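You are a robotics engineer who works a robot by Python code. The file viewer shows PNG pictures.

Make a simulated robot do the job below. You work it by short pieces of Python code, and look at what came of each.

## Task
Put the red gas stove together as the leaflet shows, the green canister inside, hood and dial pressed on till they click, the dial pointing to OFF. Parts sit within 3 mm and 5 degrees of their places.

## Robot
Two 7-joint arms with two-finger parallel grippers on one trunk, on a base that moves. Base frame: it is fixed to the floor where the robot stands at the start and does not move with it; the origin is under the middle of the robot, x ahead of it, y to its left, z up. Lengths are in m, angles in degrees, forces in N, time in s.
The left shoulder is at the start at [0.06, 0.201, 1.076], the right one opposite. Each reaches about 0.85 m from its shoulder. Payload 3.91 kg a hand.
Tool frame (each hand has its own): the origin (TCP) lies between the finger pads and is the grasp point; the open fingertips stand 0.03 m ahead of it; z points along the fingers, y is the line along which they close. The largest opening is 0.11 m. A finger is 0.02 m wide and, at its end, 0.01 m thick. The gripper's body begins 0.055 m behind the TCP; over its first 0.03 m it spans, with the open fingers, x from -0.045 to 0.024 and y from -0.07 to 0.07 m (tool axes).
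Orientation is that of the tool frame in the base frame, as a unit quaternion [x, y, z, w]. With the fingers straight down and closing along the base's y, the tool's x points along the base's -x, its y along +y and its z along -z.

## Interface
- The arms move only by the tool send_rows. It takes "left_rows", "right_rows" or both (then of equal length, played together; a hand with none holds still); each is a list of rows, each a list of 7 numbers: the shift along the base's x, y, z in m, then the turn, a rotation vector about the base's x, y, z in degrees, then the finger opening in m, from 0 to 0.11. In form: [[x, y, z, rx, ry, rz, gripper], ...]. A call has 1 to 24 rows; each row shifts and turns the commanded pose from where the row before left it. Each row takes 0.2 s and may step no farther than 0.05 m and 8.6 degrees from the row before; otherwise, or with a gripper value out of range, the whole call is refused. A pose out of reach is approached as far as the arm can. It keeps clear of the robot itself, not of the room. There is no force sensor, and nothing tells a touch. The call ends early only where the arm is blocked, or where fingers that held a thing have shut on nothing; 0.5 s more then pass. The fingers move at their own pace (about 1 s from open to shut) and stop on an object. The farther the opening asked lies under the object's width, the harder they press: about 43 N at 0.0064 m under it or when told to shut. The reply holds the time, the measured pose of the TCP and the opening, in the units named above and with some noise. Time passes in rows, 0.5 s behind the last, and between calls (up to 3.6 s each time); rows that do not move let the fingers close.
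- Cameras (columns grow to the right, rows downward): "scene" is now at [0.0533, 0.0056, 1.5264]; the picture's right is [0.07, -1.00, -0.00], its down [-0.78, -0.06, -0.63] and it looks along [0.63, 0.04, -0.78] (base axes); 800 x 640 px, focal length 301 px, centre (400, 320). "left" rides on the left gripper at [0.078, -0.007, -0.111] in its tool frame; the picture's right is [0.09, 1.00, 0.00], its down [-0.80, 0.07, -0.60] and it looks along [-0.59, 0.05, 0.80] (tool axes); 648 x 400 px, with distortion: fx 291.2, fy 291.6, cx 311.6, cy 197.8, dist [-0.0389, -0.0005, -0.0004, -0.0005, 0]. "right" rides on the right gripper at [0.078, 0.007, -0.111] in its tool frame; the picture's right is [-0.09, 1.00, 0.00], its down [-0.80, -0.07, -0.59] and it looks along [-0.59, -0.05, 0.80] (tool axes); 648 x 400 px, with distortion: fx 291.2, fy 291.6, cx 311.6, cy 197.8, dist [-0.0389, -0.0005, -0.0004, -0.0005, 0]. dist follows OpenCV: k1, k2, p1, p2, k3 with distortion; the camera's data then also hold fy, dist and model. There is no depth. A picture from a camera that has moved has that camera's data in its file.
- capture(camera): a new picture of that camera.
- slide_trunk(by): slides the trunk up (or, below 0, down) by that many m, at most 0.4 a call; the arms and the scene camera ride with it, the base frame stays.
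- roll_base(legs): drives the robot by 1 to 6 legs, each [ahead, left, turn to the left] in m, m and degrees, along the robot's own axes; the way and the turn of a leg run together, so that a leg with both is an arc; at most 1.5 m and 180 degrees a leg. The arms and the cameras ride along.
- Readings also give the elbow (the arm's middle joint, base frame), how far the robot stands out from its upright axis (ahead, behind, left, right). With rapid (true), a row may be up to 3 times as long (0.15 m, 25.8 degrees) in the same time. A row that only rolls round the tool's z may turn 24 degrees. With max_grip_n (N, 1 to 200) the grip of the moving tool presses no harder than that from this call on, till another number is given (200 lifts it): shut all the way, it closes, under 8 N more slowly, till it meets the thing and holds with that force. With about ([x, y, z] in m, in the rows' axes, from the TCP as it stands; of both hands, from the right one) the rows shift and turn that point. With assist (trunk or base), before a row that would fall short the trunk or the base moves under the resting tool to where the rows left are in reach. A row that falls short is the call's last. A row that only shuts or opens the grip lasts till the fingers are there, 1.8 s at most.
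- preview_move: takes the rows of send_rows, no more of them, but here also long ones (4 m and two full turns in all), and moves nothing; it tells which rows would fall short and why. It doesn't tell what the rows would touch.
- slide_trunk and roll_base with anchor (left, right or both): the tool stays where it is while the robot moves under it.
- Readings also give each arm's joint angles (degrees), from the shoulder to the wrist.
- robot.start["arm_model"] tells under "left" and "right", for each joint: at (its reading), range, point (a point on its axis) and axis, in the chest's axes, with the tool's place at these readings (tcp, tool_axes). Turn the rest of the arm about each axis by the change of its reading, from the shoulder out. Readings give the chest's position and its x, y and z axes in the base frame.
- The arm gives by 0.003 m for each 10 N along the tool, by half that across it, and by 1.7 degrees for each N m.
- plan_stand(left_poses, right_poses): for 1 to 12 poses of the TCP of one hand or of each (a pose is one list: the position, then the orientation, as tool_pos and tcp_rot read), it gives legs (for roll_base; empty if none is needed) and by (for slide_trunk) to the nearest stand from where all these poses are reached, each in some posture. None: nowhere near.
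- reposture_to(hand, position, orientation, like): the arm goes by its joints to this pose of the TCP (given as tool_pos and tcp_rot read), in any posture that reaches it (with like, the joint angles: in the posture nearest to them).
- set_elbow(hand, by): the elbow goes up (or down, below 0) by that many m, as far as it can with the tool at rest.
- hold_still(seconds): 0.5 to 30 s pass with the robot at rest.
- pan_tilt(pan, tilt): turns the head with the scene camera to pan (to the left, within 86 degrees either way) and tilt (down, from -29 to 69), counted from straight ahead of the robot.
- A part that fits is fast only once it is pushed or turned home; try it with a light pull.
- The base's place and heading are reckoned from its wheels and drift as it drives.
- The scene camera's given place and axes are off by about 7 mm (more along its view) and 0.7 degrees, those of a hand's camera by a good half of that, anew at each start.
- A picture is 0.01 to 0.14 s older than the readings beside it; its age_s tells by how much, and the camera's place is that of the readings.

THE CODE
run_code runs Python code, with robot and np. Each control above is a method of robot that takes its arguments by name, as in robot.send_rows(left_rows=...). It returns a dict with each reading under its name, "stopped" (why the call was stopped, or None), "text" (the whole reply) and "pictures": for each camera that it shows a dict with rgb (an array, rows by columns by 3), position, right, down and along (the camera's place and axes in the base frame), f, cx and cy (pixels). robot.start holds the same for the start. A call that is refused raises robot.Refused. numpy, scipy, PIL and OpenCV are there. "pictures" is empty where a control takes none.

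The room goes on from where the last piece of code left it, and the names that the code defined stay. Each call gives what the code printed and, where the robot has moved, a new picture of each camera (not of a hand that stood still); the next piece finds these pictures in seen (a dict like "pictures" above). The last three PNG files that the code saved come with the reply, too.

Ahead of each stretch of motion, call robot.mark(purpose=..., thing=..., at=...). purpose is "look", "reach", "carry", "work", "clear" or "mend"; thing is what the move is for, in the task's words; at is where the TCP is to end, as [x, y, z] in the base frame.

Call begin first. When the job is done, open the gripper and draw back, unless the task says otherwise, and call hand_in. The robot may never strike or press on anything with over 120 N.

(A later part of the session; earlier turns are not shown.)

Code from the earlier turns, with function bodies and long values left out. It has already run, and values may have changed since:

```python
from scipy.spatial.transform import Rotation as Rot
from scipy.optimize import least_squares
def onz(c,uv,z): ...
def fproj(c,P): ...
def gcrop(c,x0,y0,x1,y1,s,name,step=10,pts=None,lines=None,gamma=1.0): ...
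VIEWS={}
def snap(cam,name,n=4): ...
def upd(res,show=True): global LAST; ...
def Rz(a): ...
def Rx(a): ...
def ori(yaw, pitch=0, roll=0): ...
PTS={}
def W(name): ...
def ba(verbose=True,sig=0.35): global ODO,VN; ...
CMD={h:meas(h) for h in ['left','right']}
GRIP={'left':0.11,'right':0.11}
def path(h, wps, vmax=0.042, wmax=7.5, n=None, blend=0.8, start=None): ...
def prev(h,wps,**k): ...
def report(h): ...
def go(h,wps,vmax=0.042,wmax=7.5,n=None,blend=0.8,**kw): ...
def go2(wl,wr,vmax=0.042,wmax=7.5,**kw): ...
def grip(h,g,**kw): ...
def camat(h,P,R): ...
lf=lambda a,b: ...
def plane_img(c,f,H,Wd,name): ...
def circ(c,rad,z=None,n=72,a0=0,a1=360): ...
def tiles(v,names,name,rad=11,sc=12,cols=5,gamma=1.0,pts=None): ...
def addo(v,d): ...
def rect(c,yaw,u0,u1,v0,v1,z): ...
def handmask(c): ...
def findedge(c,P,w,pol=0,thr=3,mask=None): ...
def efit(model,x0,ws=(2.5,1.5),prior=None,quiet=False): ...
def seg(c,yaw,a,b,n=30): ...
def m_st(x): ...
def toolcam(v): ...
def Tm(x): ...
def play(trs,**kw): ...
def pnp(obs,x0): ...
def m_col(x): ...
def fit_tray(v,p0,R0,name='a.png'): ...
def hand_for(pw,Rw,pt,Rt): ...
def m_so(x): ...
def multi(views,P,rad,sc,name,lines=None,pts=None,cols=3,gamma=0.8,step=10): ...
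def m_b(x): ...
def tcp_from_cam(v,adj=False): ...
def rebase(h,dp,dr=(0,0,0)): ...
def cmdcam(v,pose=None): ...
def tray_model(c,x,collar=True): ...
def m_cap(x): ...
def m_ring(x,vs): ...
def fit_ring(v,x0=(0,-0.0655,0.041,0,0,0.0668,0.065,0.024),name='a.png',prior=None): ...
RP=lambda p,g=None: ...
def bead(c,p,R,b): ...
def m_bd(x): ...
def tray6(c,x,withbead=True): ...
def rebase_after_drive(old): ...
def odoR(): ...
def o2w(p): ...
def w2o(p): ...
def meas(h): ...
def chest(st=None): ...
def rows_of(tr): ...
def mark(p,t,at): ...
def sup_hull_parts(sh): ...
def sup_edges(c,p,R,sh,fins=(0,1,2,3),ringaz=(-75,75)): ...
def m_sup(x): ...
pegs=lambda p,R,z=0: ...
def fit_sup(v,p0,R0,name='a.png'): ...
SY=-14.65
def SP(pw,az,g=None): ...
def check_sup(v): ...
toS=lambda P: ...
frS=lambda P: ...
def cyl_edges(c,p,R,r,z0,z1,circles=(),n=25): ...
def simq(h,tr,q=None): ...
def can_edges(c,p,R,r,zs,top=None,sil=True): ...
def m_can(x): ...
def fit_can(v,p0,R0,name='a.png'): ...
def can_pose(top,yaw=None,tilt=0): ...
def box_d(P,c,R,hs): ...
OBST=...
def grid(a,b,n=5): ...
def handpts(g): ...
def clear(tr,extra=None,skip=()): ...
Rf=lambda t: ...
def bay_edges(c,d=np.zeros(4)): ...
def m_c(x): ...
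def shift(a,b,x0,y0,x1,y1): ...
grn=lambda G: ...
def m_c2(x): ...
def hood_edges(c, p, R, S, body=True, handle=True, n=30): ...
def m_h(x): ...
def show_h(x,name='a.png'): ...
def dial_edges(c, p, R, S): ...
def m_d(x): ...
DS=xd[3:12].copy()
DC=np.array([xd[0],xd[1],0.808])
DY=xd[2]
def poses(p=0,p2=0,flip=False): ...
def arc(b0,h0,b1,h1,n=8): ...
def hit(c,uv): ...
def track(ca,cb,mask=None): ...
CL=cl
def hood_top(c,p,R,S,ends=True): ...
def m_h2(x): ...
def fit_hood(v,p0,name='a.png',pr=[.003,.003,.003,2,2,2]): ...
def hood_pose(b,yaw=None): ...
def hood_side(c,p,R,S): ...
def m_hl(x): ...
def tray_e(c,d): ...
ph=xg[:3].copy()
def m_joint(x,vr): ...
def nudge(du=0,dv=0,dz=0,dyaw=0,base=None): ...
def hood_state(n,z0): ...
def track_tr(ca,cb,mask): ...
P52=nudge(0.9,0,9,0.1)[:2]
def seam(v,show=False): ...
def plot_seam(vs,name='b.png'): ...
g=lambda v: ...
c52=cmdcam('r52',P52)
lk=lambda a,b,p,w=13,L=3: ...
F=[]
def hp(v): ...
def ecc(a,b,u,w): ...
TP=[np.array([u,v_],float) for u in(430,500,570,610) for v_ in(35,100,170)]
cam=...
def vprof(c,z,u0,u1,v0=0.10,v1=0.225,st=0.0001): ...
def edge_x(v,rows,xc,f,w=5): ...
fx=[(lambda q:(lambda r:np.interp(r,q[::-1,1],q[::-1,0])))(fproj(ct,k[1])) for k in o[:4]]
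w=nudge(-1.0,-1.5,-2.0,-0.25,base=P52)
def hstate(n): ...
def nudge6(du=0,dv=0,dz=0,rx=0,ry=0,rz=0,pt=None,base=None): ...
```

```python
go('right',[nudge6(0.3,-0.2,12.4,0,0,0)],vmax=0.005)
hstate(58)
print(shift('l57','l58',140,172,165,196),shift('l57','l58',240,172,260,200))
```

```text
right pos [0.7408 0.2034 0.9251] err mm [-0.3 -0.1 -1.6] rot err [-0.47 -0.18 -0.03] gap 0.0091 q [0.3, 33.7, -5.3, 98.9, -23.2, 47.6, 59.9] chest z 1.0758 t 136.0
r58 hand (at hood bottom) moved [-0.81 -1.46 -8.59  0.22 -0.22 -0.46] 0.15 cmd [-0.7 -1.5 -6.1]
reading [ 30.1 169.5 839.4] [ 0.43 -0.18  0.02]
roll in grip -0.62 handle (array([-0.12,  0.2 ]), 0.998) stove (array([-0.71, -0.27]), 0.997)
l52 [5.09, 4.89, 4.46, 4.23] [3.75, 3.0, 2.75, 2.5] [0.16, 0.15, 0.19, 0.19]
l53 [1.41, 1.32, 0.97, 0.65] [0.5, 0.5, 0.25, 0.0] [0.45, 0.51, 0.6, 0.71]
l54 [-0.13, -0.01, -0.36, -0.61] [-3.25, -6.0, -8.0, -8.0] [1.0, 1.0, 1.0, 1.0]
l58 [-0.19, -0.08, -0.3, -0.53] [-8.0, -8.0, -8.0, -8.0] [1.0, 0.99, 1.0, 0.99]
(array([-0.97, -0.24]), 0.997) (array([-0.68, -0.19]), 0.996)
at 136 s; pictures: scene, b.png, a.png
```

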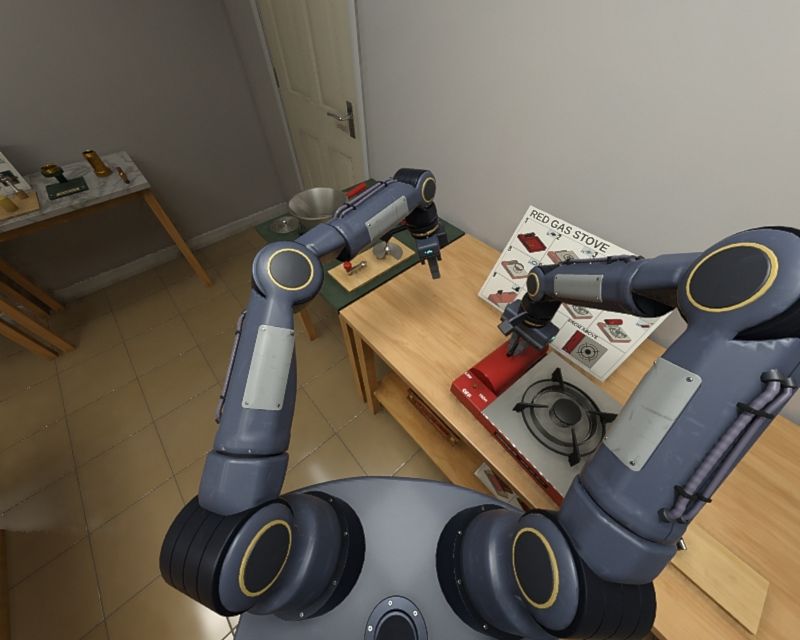

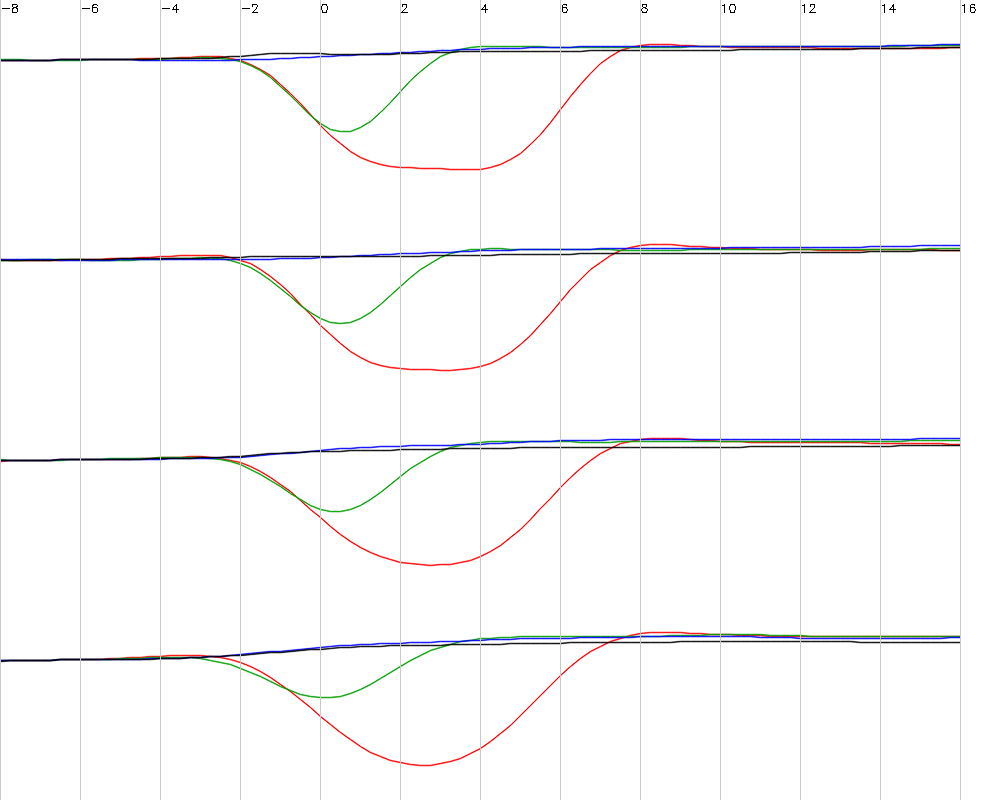

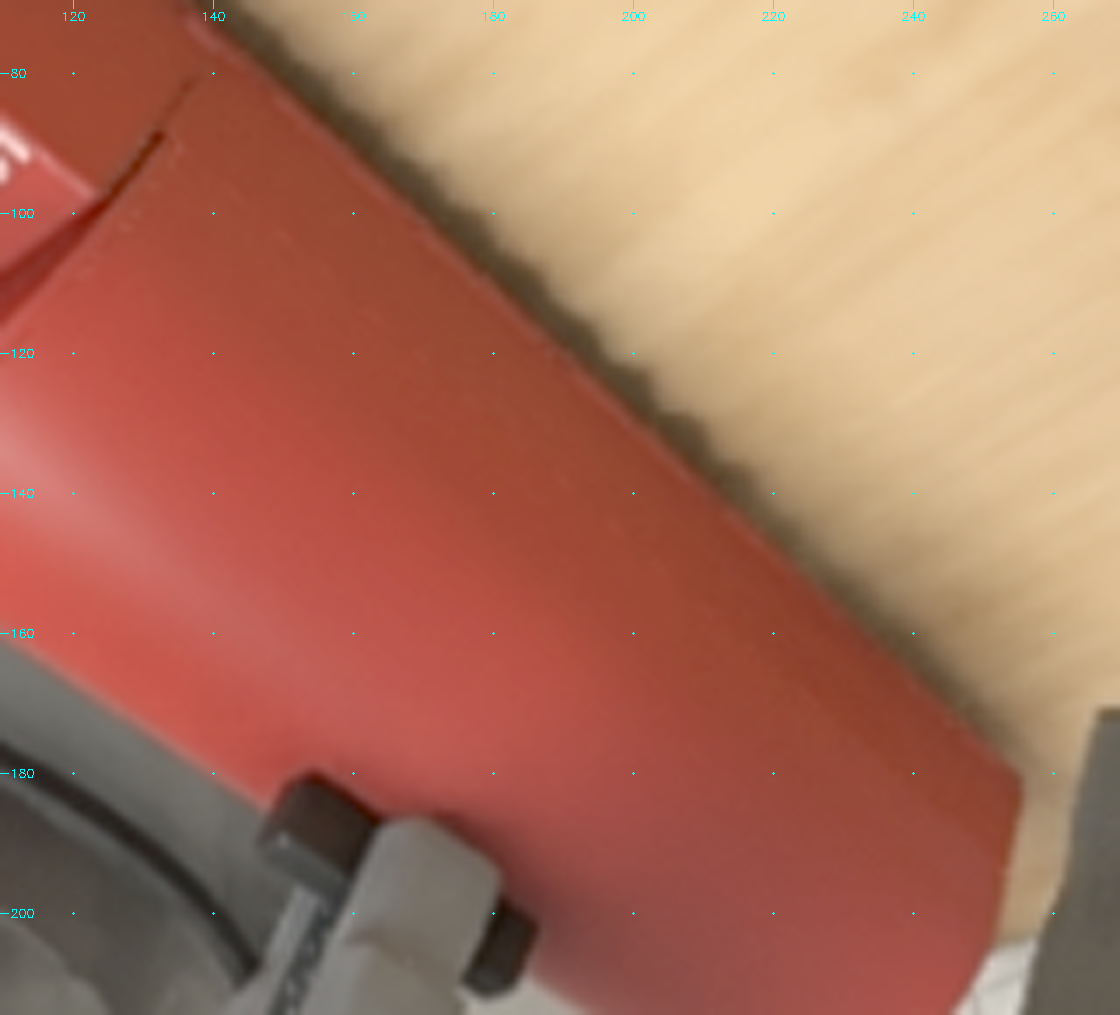

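```python
OBST.pop('hood');OBST['can']=(frS([0.0285,0.1685,0.845]),Rz(SY),[0.1055,0.043,0.047]);OBST['handle']=(frS([0.0285,0.1685,0.9]),Rz(SY),[0.026,0.005,0.008])
P0=CMD['right'][0];Rd=ori(DY);Pd=DC+[0,0,0.0437]
wps=[(P0+[0,0,0.045],None,0.032),(np.array([0.66,0.0,0.985]),ori(10),0.032),(Pd+[0.004,0.02,0.095],ori(DY-2),0.032),(Pd+[0,0,0.03],Rd,0.032)]
GRIP['right']=0.03;tr=path('right',wps);GRIP['right']=0.0
clear(tr);print(simq('right',tr)[-1]);print([np.round(toS(p),3) for p,R,g in tr[:5]])
prev('right',wps+[(Pd,None,None)])
```

```text
16 {'leaflet': (0.171, 0), 'stove': (0.042, 0), 'support': (0.04, 9), 'board': (0.01, 15), 'table': (0.053, 15), 'box': (0.099, 0), 'can': (0.002, 0), 'handle': (-0.003, 0)}
(array([ 50.4,  13.2, -30.4, 121.7,   6.5,  27.2, -85. ]), 0.0)
[array([0.03 , 0.168, 0.927]), array([0.03 , 0.168, 0.941]), array([0.028, 0.157, 0.964]), array([0.024, 0.125, 0.974]), array([0.019, 0.085, 0.977])]
every row is in reach
at 136 s; pictures: scene
```

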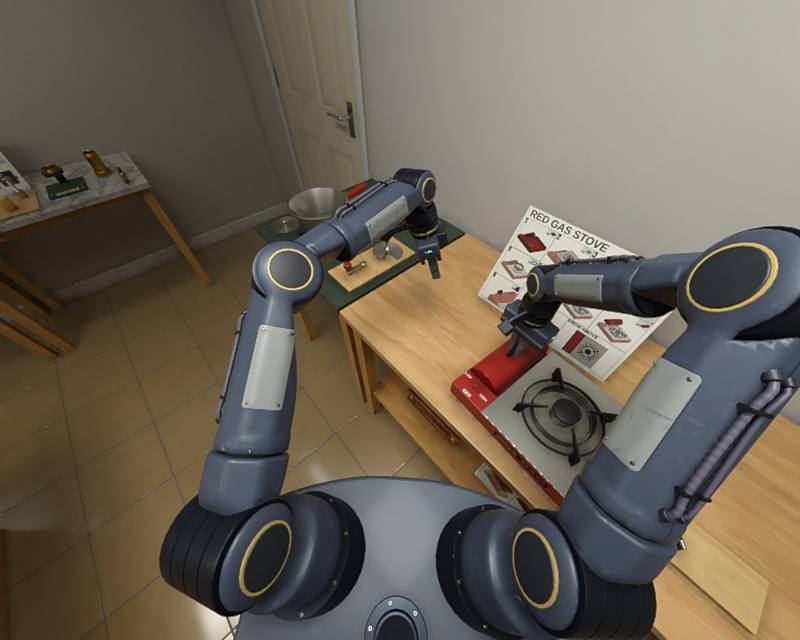

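```python
mark('clear','hood',P0+[0,0,0.045])
grip('right',0.032)
mark('reach','dial',Pd)
go('right',wps,blend=0.6)
snap('right','r59');snap('left','l59');snap('scene','s59')
cr=cmdcam('r59')
m=lambda x:dial_edges(cr,np.array(x[:3]),Rz(x[3]),DS)
gcrop(cr,230,50,370,170,8,'b.png',step=20,gamma=0.6,lines=[k[1] for k in m([*DC,DY])])
CL['rgb']=VIEWS['l59']['rgb'];print(shift('l46','l59',35,40,120,95))
gcrop(CL,0,30,280,250,5,'a.png',step=20,gamma=0.7)
```

```text
right pos [0.7384 0.2049 0.9273] err mm [-2.7  1.4  0.6] rot err [-0.23 -0.09  0.08] gap 0.0324 q [0.3, 33.4, -5.2, 99.1, -23.0, 47.6, 59.7] chest z 1.0762 t 137.0
right pos [ 0.5888 -0.2101  0.881 ] err mm [-2.7 -0.3 -0.7] rot err [ 0.25 -0.04 -0.17] gap 0.0324 q [47.7, 13.5, -34.3, 122.1, 9.7, 27.1, -88.4] chest z 1.0754 t 140.6
(array([-0.23, -0.16]), 0.998)
at 141 s; pictures: scene, right, b.png, a.png
```

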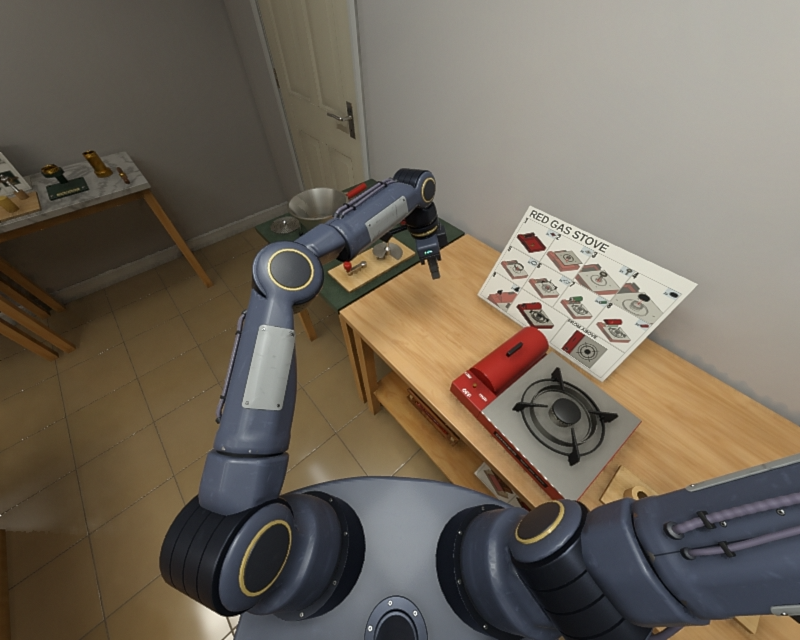

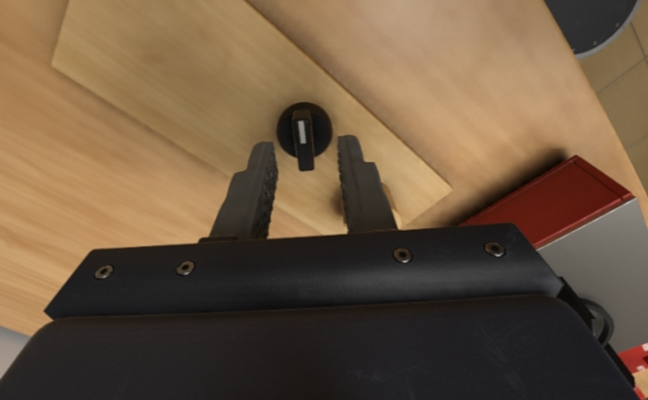

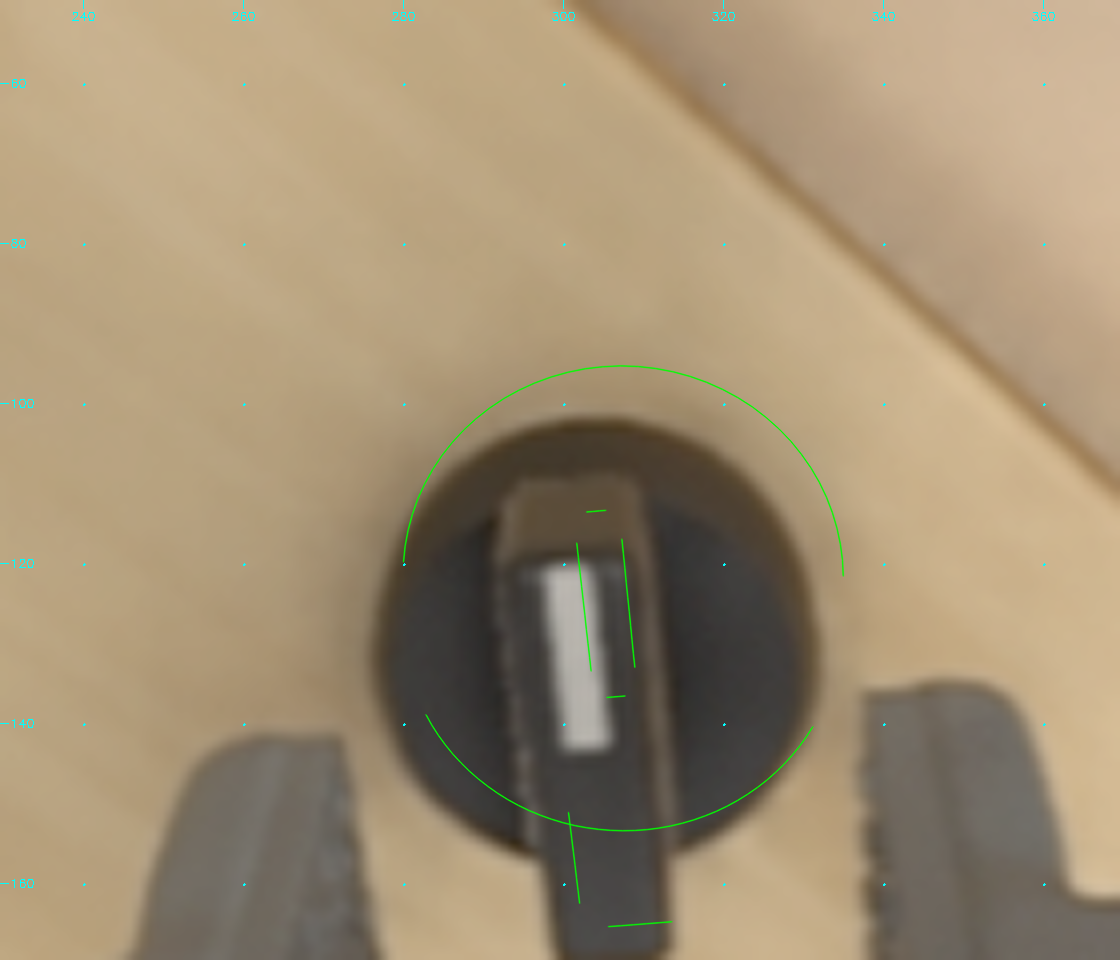

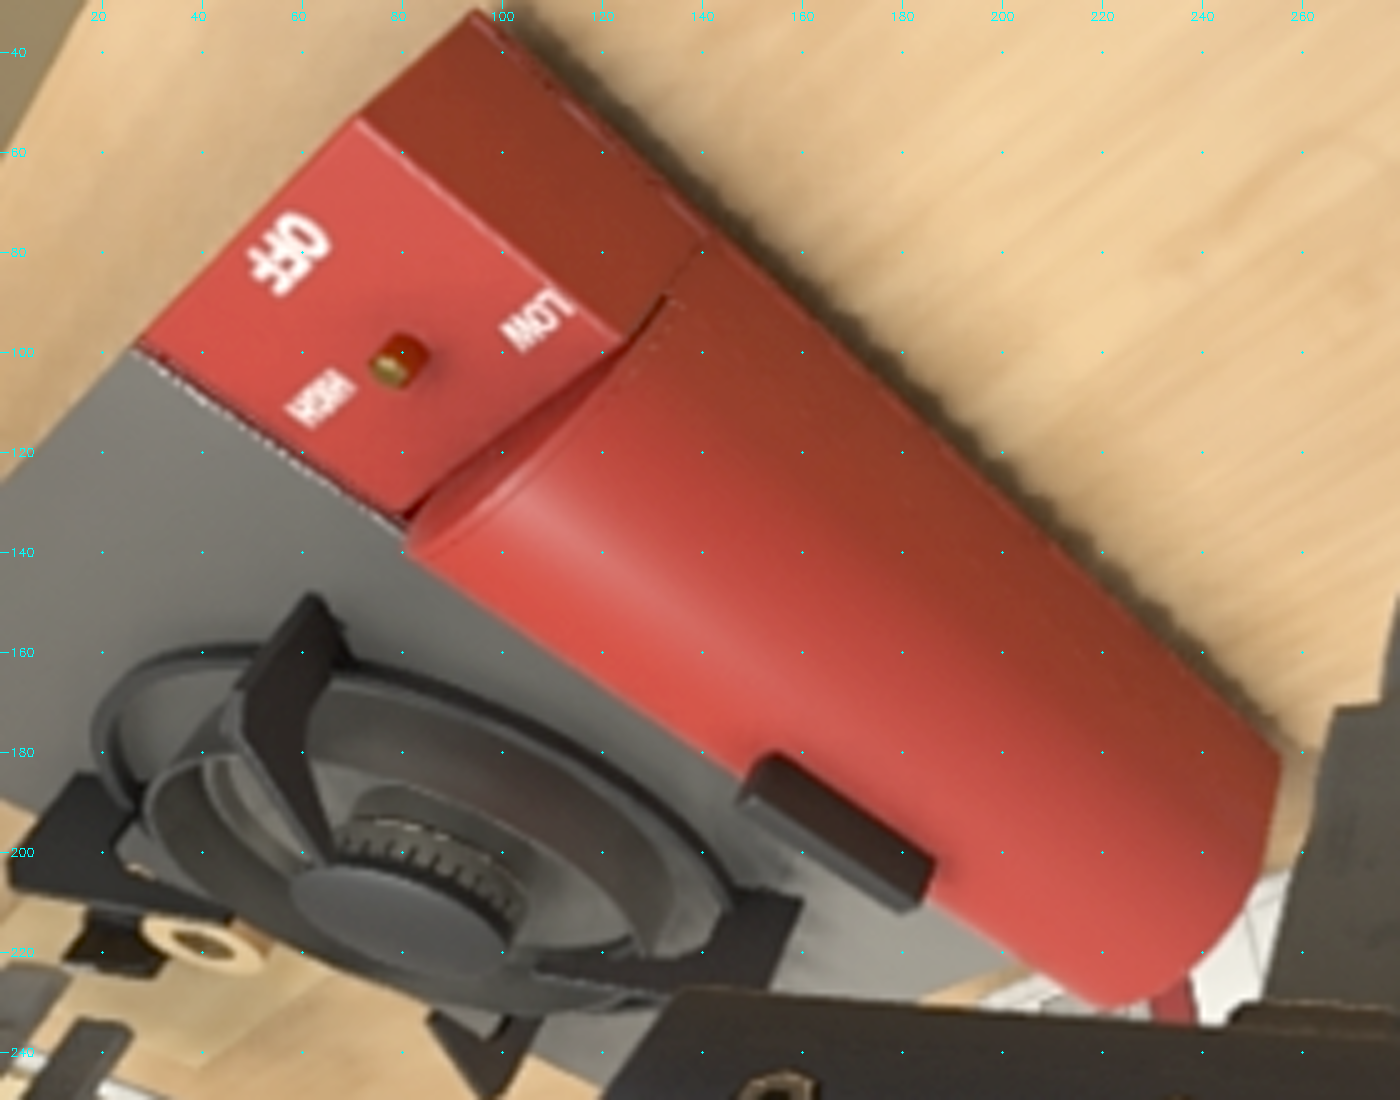

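```python
A=onz(cr,(300.6,119.8),0.8346);B=onz(cr,(302.8,143),0.8346);c0=A+(B-A)/np.linalg.norm(B-A)*0.0163
x=efit(m,[c0[0],c0[1],0.808,DY],ws=(3,2,1.5),prior=[.01,.01,.002,5])
gcrop(cr,260,90,350,180,12,'b.png',step=20,gamma=0.5,lines=[k[1] for k in m(x)])
for k in('bdFL','bdBR','2trBR'):print(k,fproj(cr,PTS[k]),PTS[k])
tiles(cr,['bdFL','bdBR','2trBR'],'a.png',cols=3)
p,R=tcp_from_cam('r59',True);print((p-CMD['right'][0])*1000,np.degrees(Rot.from_matrix(R@CMD['right'][1].T).as_rotvec()))
```

```text
fit [ 0.596  -0.2098  0.8079 34.5436] [(40, -0.03, 0.09), (31, -0.01, 0.15), (10, 0.03, 0.04), (10, -0.01, 0.08), (4, -0.02, 0.02), (4, 0.05, 0.05), (6, -0.06, 0.09), (8, 0.07, 0.07)]
bdFL [[456.887 185.437]] [ 0.5775 -0.0878  0.808 ]
bdBR [[51.7612 56.2858]] [ 0.6292 -0.3603  0.8083]
2trBR [[640.5903 193.1702]] [ 0.511  -0.0297  0.8577]
[-3.0267 -0.2116 -0.032 ] [ 0.0794 -0.0965 -0.1645]
at 141 s; pictures: b.png, a.png
```

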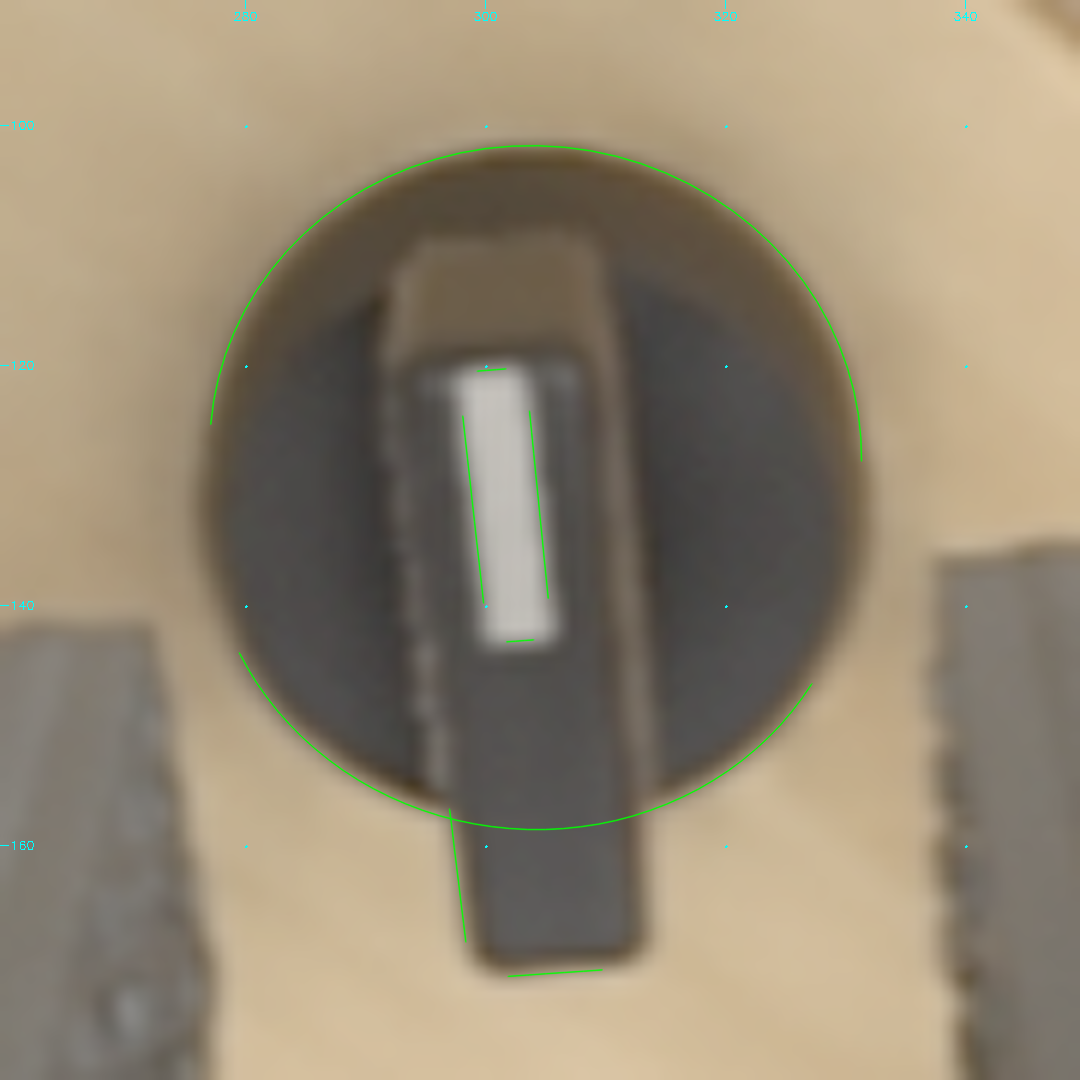

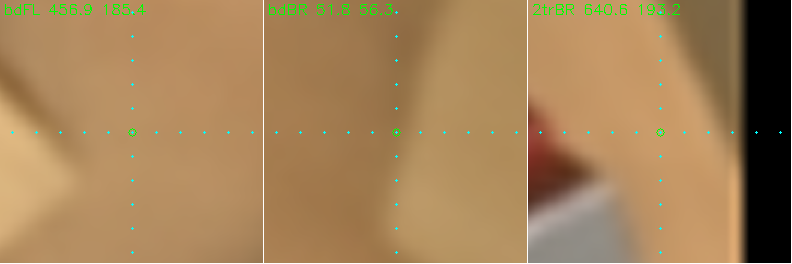

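```python
Pd=np.array([x[0],x[1],x[2]+0.0427]);Rd=ori(x[3])
mark('reach','dial',Pd)
go('right',[(Pd+[0,0,0.018],Rd,0.028),(Pd,Rd,0.025)],vmax=0.013)
snap('right','r60')
RD0=np.diag([-1.,1,-1])
def fit_dial(v,p0,name='a.png',pr=[.003,.003,.003,3,3,3],sel=None):
    ct=toolcam(v)
    m=lambda x:[k for i,k in enumerate(dial_edges(ct,np.array(x[:3]),Rot.from_rotvec(np.radians(x[3:])).as_matrix()@RD0,DS)) if sel is None or i in sel]
    x=efit(m,p0,ws=(3,2,1.5),prior=pr)
    gcrop(ct,255,105,355,215,10,name,step=20,gamma=0.5,lines=[k[1] for k in m(x)]);return x
xg=fit_dial('r60',[0,0,0.0427,0,0,0],pr=[.003,.003,.003,.1,.1,3])
```

```text
right pos [ 0.5944 -0.2096  0.8521] err mm [-1.6  0.2  1.5] rot err [ 0.18  0.18 -0.1 ] gap 0.0259 q [51.9, 19.4, -30.0, 121.2, 15.2, 22.8, -92.0] chest z 1.0756 t 141.6
fit [ 0.0007 -0.0003  0.0445 -0.0326  0.0002  0.0272] [(33, -0.01, 0.11), (16, -0.01, 0.12), (10, 0.02, 0.08), (10, 0.03, 0.04), (4, -0.03, 0.05), (4, 0.24, 0.24), (6, -0.16, 0.16), (8, 0.1, 0.1)]
at 142 s; pictures: scene, right, a.png
```

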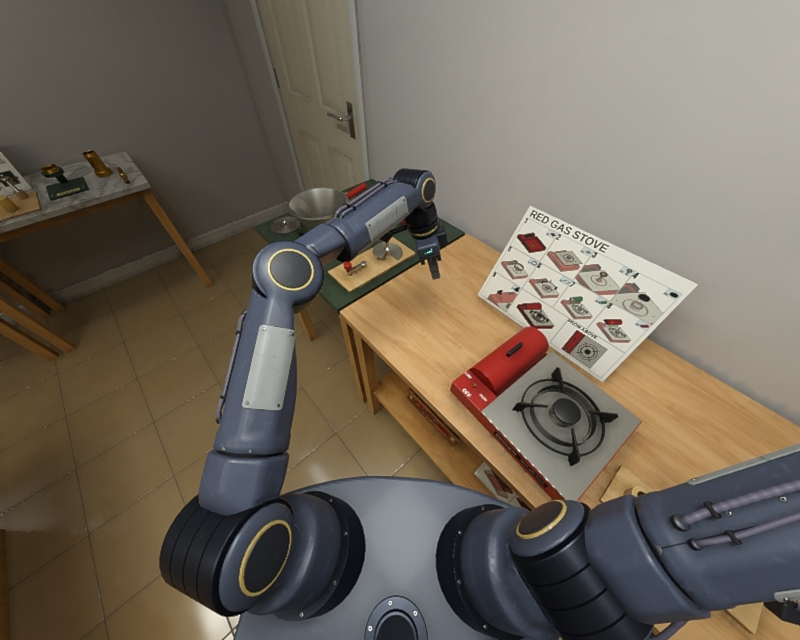

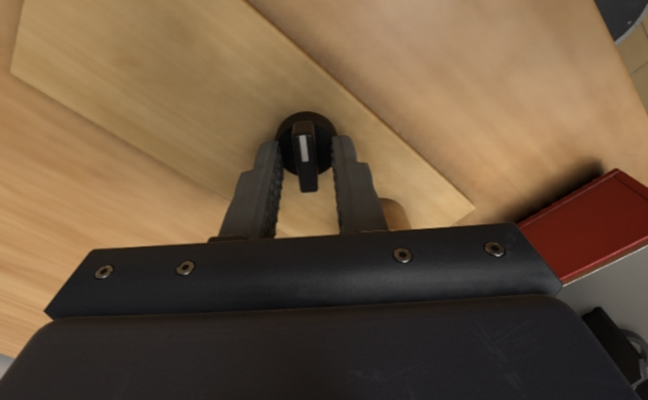

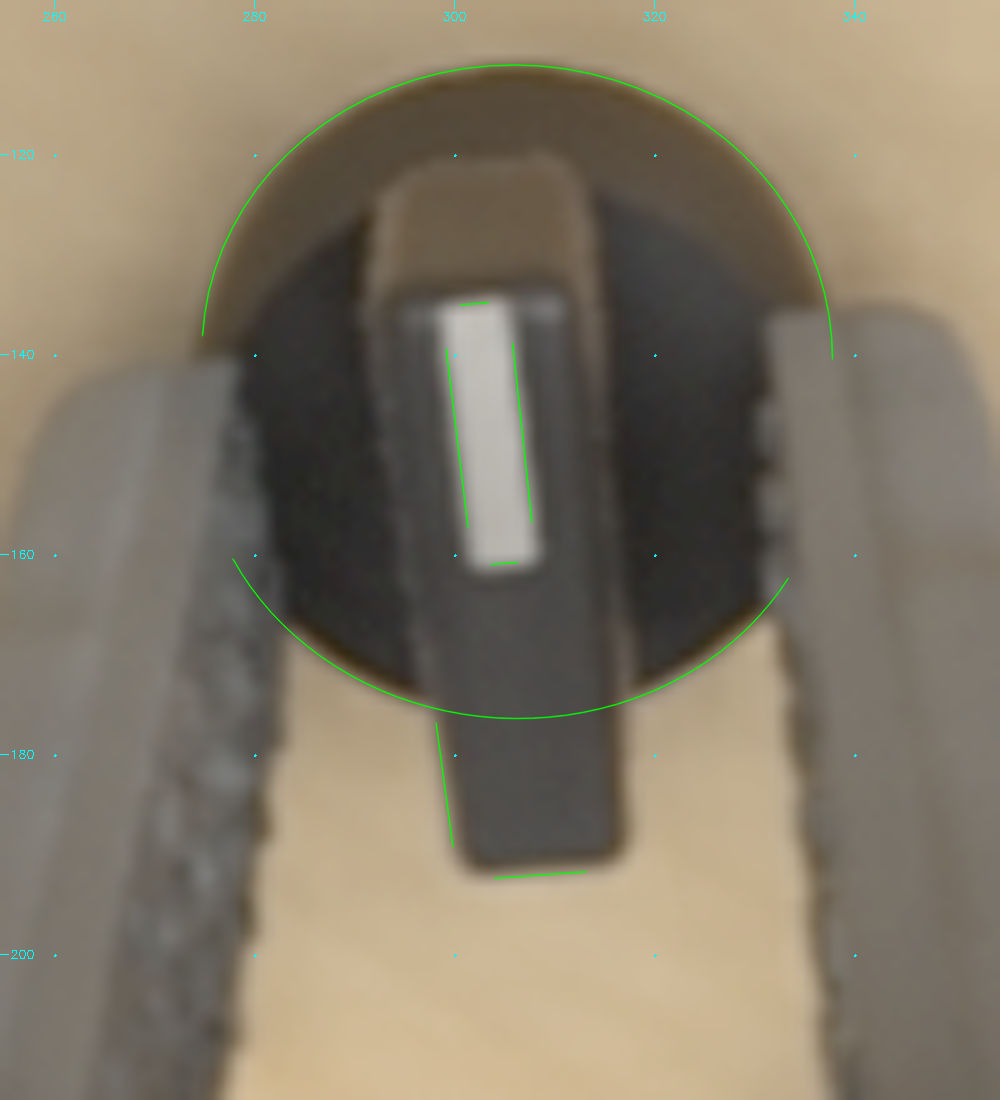

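```python
p,R=tcp_from_cam('r60',True);print((p-CMD['right'][0])*1000)
res=upd(robot.send_rows(right_rows=[[0,0,0.002,0,0,0,0.02],[0,0,0,0,0,0,0.0]]),False)
CMD['right']=(CMD['right'][0]+[0,0,0.002],CMD['right'][1]);GRIP['right']=0.0;report('right');print(res['stopped'])
snap('right','r61')
xg=fit_dial('r61',xg,sel=(0,2,3,4,5,6))
```

```text
[-1.8192 -0.0736  0.1487]
right pos [ 0.5943 -0.2099  0.8521] err mm [-1.7 -0.1 -0.5] rot err [ 0.15  0.29 -0.25] gap 0.0084 q [51.8, 19.3, -30.2, 121.2, 15.0, 22.9, -91.8] chest z 1.0753 t 142.5
None
fit [ 0.0006 -0.0003  0.0449  0.1043 -0.0229  0.0586] [(33, -0.01, 0.06), (10, 0.02, 0.09), None, (4, -0.12, 0.12), (4, 0.24, 0.24), (3, -0.09, 0.09)]
at 143 s; pictures: scene, right, a.png
```

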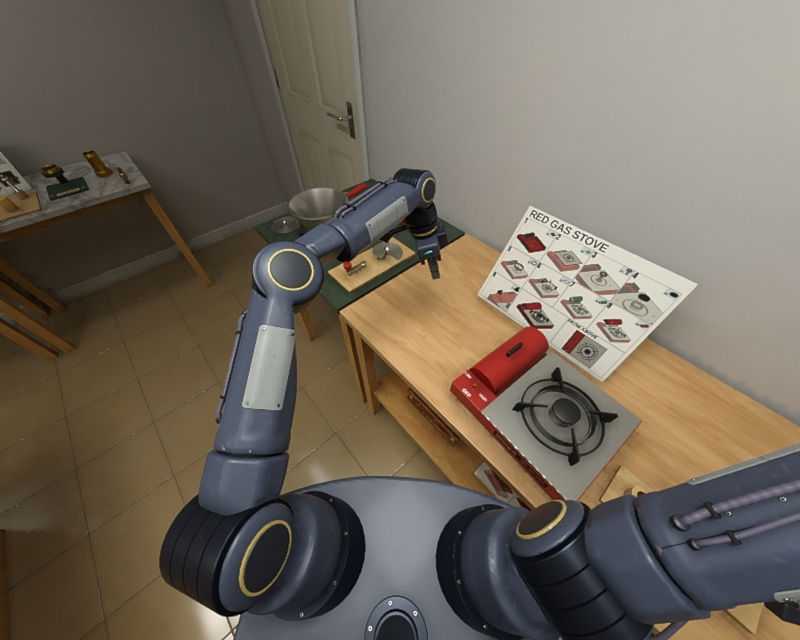

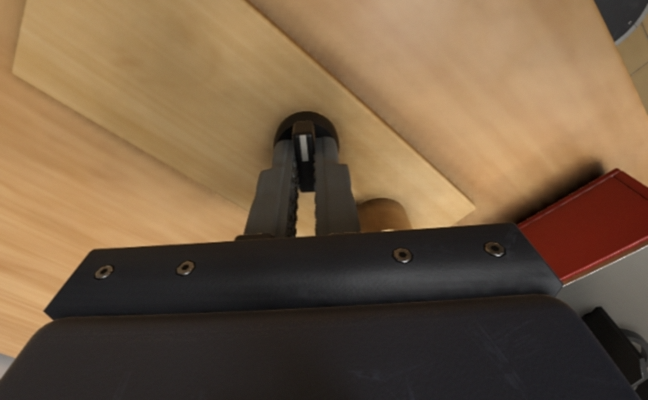

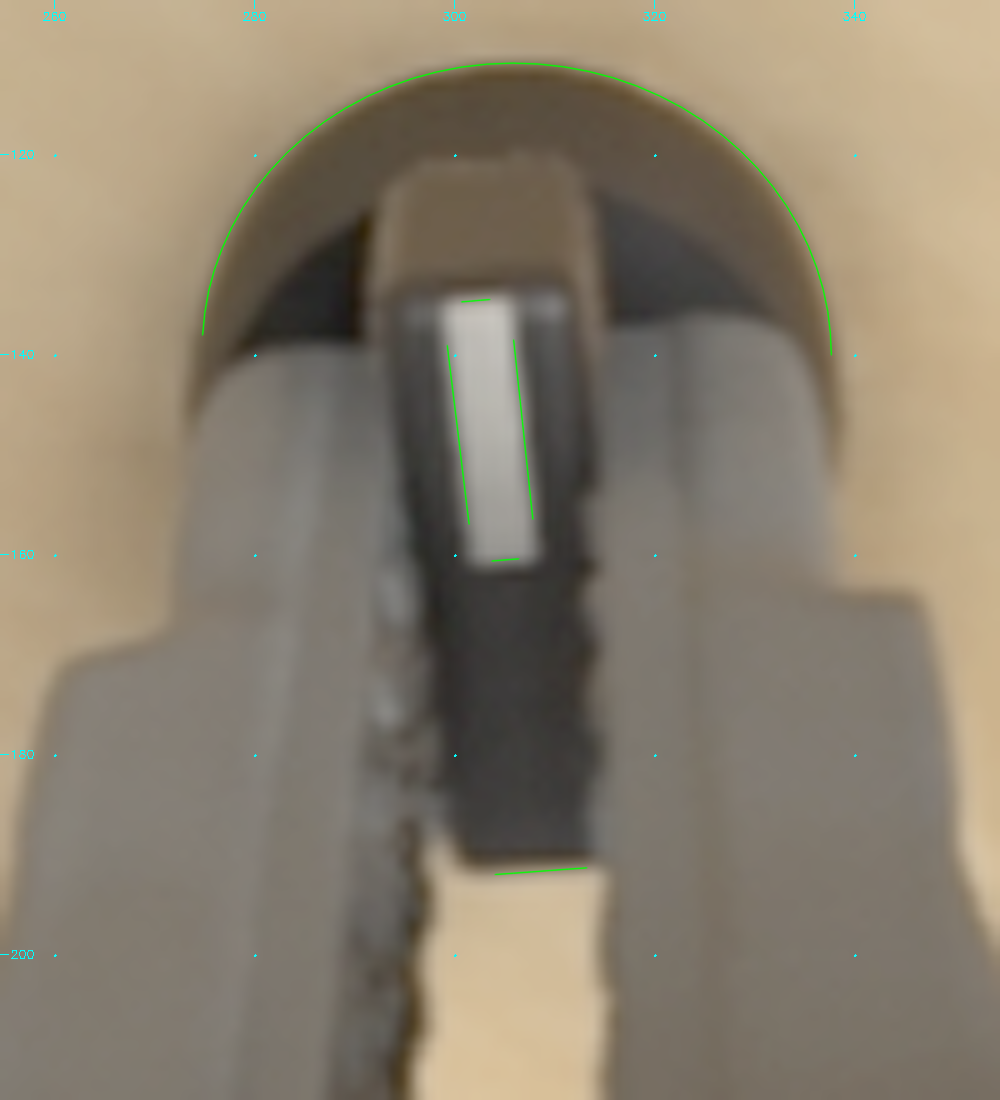

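```python
pd=np.array([0.0006,-0.0003,0.0447])
def dial_pose(b,yaw=None):
    R=ori(SY if yaw is None else yaw);return np.array(b)-R@pd,R,None
DPT=grid([-0.018,-0.018,0.03],[0.018,0.018,0.045],3)
P0=CMD['right'][0];SPU,SPV=-0.1005+0.0015,0.1682
wps=[(P0+[0,0,0.035],None,None),(P0+[0,0.035,0.105],ori(DY-6),None),dial_pose(frS([-0.06,-0.05,0.935]),12),dial_pose(frS([SPU,SPV,0.926]))]
tr=path('right',wps);clear(tr[2:],DPT);print(simq('right',tr)[-1])
mark('carry','dial',dial_pose(frS([SPU,SPV,0.857]))[0])
go('right',wps)
snap('right','r62');snap('left','l62')
xg=fit_dial('r62',xg,None,sel=(0,2,3,4,5,6))
cr=cmdcam('r62');P62=(CMD['right'][0].copy(),CMD['right'][1].copy())
gcrop(cr,220,20,380,160,8,'a.png',step=10,gamma=0.7,lines=[circ(frS([-0.1005,0.168,0.8635]),0.004)])
```

```text
14 {'leaflet': (0.269, 6), 'stove': (0.064, 4), 'support': (0.027, 5), 'board': (0.013, 0), 'table': (0.056, 0), 'box': (0.062, 13), 'can': (0.034, 13), 'handle': (0.082, 11)}
(array([ -3.3,  24. ,  11.4, 114.1, -31.3,  51.9,  84.6]), 0.0)
right pos [0.6173 0.2375 0.9719] err mm [-0.1  1.   1.2] rot err [-0.21  0.14  0.11] gap 0.0084 q [-4.8, 23.6, 9.8, 114.4, -30.6, 51.7, 84.1] chest z 1.0758 t 146.0
fit [ 0.     -0.0004  0.0458 -0.218  -0.0109  0.5717] [(35, 0.05, 0.26), (10, 0.0, 0.1), None, (4, -0.11, 0.11), (4, 0.37, 0.37), (4, -0.22, 0.22)]
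at 146 s; pictures: scene, right, a.png
```

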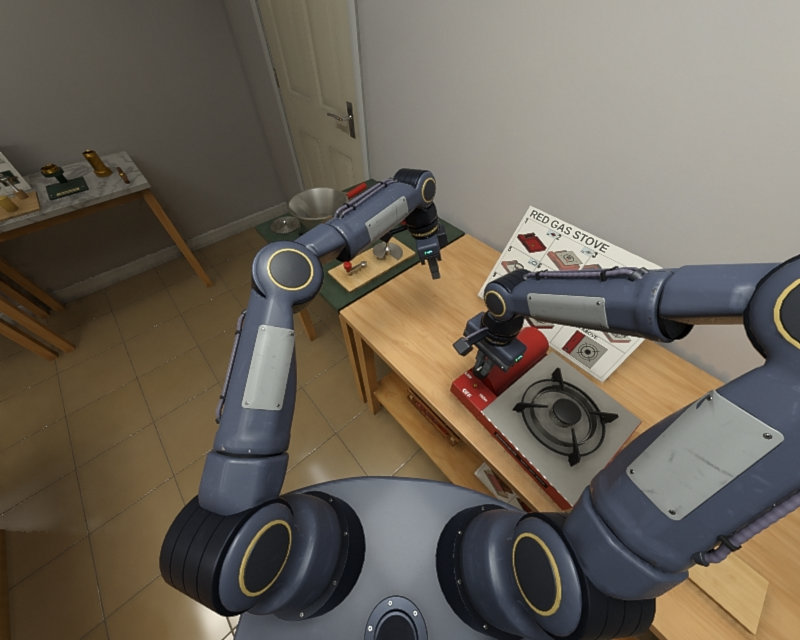

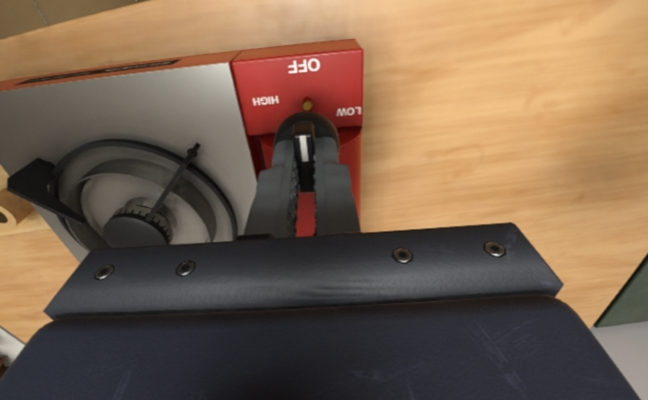

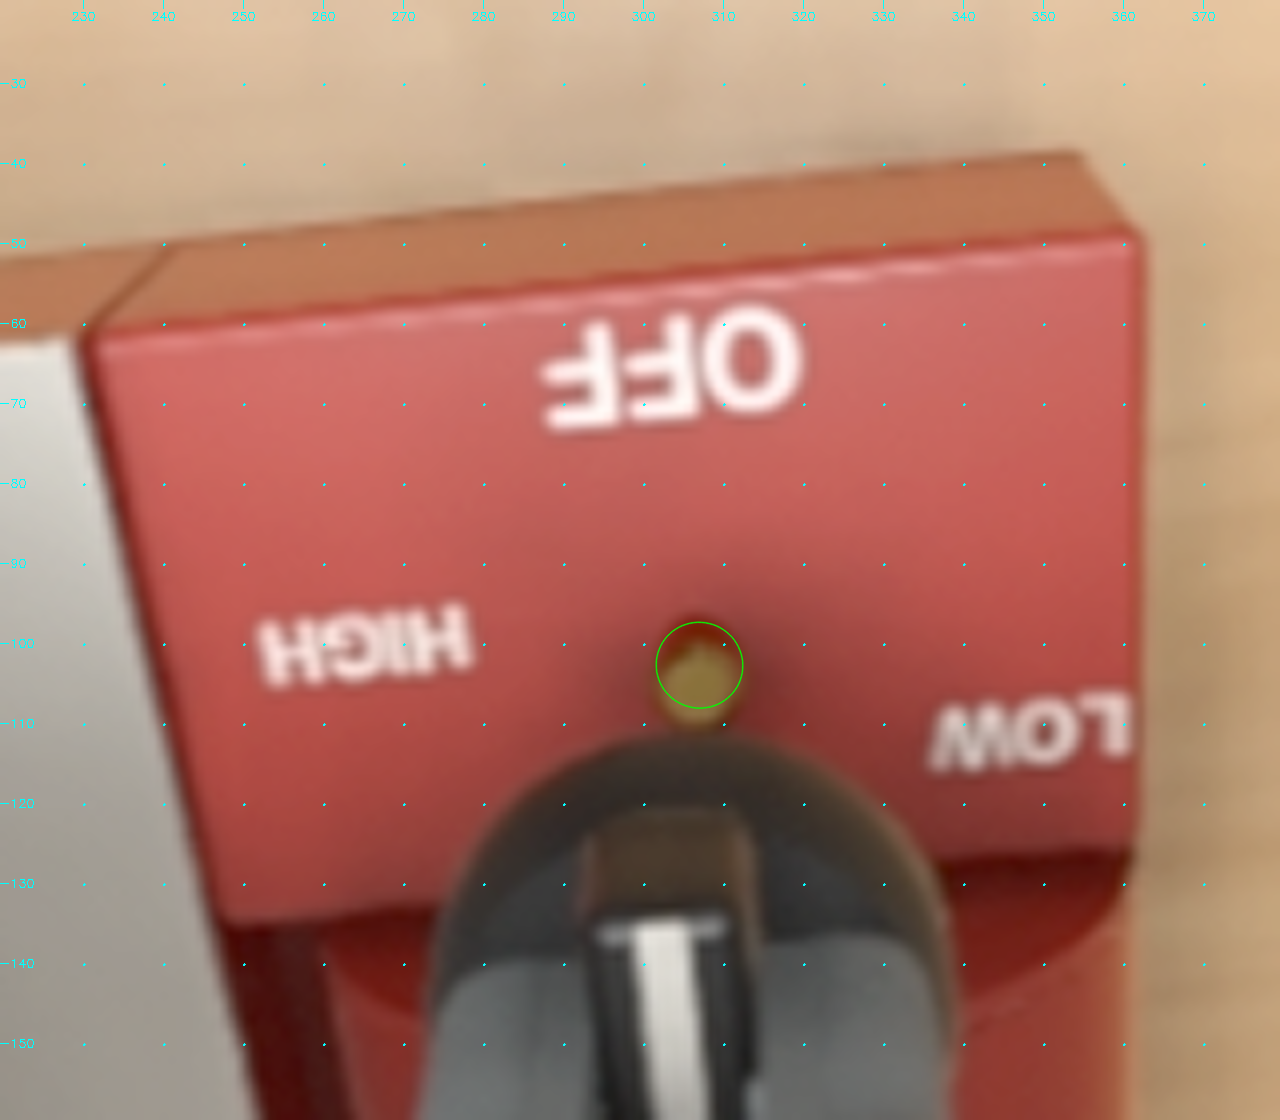

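```python
def box_e(c,d):
    T=lambda P:(np.array(P)-[-0.1005,0.168,0])@Rz(SY+d[3]).T+frS([-0.1005+d[0],0.168+d[1],d[2]])
    rg=lambda G:abs(G[...,1]-G[...,0])
    return [(c,T(np.linspace([-0.13,0.1156,0.858],[-0.06,0.1154,0.858],40)),lambda G:abs(G[...,2])),(c,T(np.linspace([-0.13,0.2112,0.8545],[-0.1,0.2112,0.8545],30)),lambda G:abs(G[...,1])),(c,T(np.linspace([-0.134,-0.05,0.858],[-0.134,0.11,0.858],40)),lambda G:abs(G[...,2]))]
d62=efit(lambda d:box_e(cr,d),[0.002,0,0,0],ws=(3,1.5),prior=[.01,.01,.01,1])
for dz in(0,d62[2]):
    print(dz,'spindle top',toS(onz(cr,(307.0,105.0),0.8635+dz)),'base front',toS(onz(cr,(307,96.3),0.855+dz)),'OFF',toS(onz(cr,(287,67),0.855+dz)),toS(onz(cr,(319.6,64.3),0.855+dz)))
CL['rgb']=VIEWS['l62']['rgb'];print(shift('l46','l62',35,40,120,95),shift('r61','r62',295,130,312,165))
def dial_side(c,p,R,S):
    rb,rt,hd=S[:3];q=R.T@(c['position']-p);az=np.degrees(np.arctan2(q[1],q[0]))
    return [(c,circ([0,0,0],rb,a0=az-88,a1=az+88,n=50)@R.T+p)]
gcrop(CL,10,80,130,200,9,'a.png',step=10,gamma=0.7,lines=[k[1] for k in dial_side(CL,frS([-0.1005,0.168,0.925]),Rz(SY),DS)]+[circ(frS([-0.1005,0.168,0.8635]),0.004),circ(frS([-0.1005,0.168,0.855]),0.004)])
```

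```text
fit [ 0.0016 -0.0007 -0.0019  0.0745] [(39, 0.01, 0.11), (30, 0.06, 0.11), (40, -0.01, 0.1)]
0 spindle top [-0.0988  0.1679  0.8635] base front [-0.1026  0.1681  0.855 ] OFF [-0.1247  0.1559  0.855 ] [-0.1245  0.1793  0.855 ]
-0.0019243836063528431 spindle top [-0.0981  0.1678  0.8616] base front [-0.102   0.1681  0.8531] OFF [-0.1243  0.1557  0.8531] [-0.1241  0.1794  0.8531]
(array([-0.06,  0.12]), 0.982) (array([-0.17,  0.44]), 0.988)
at 146 s; pictures: a.png
```

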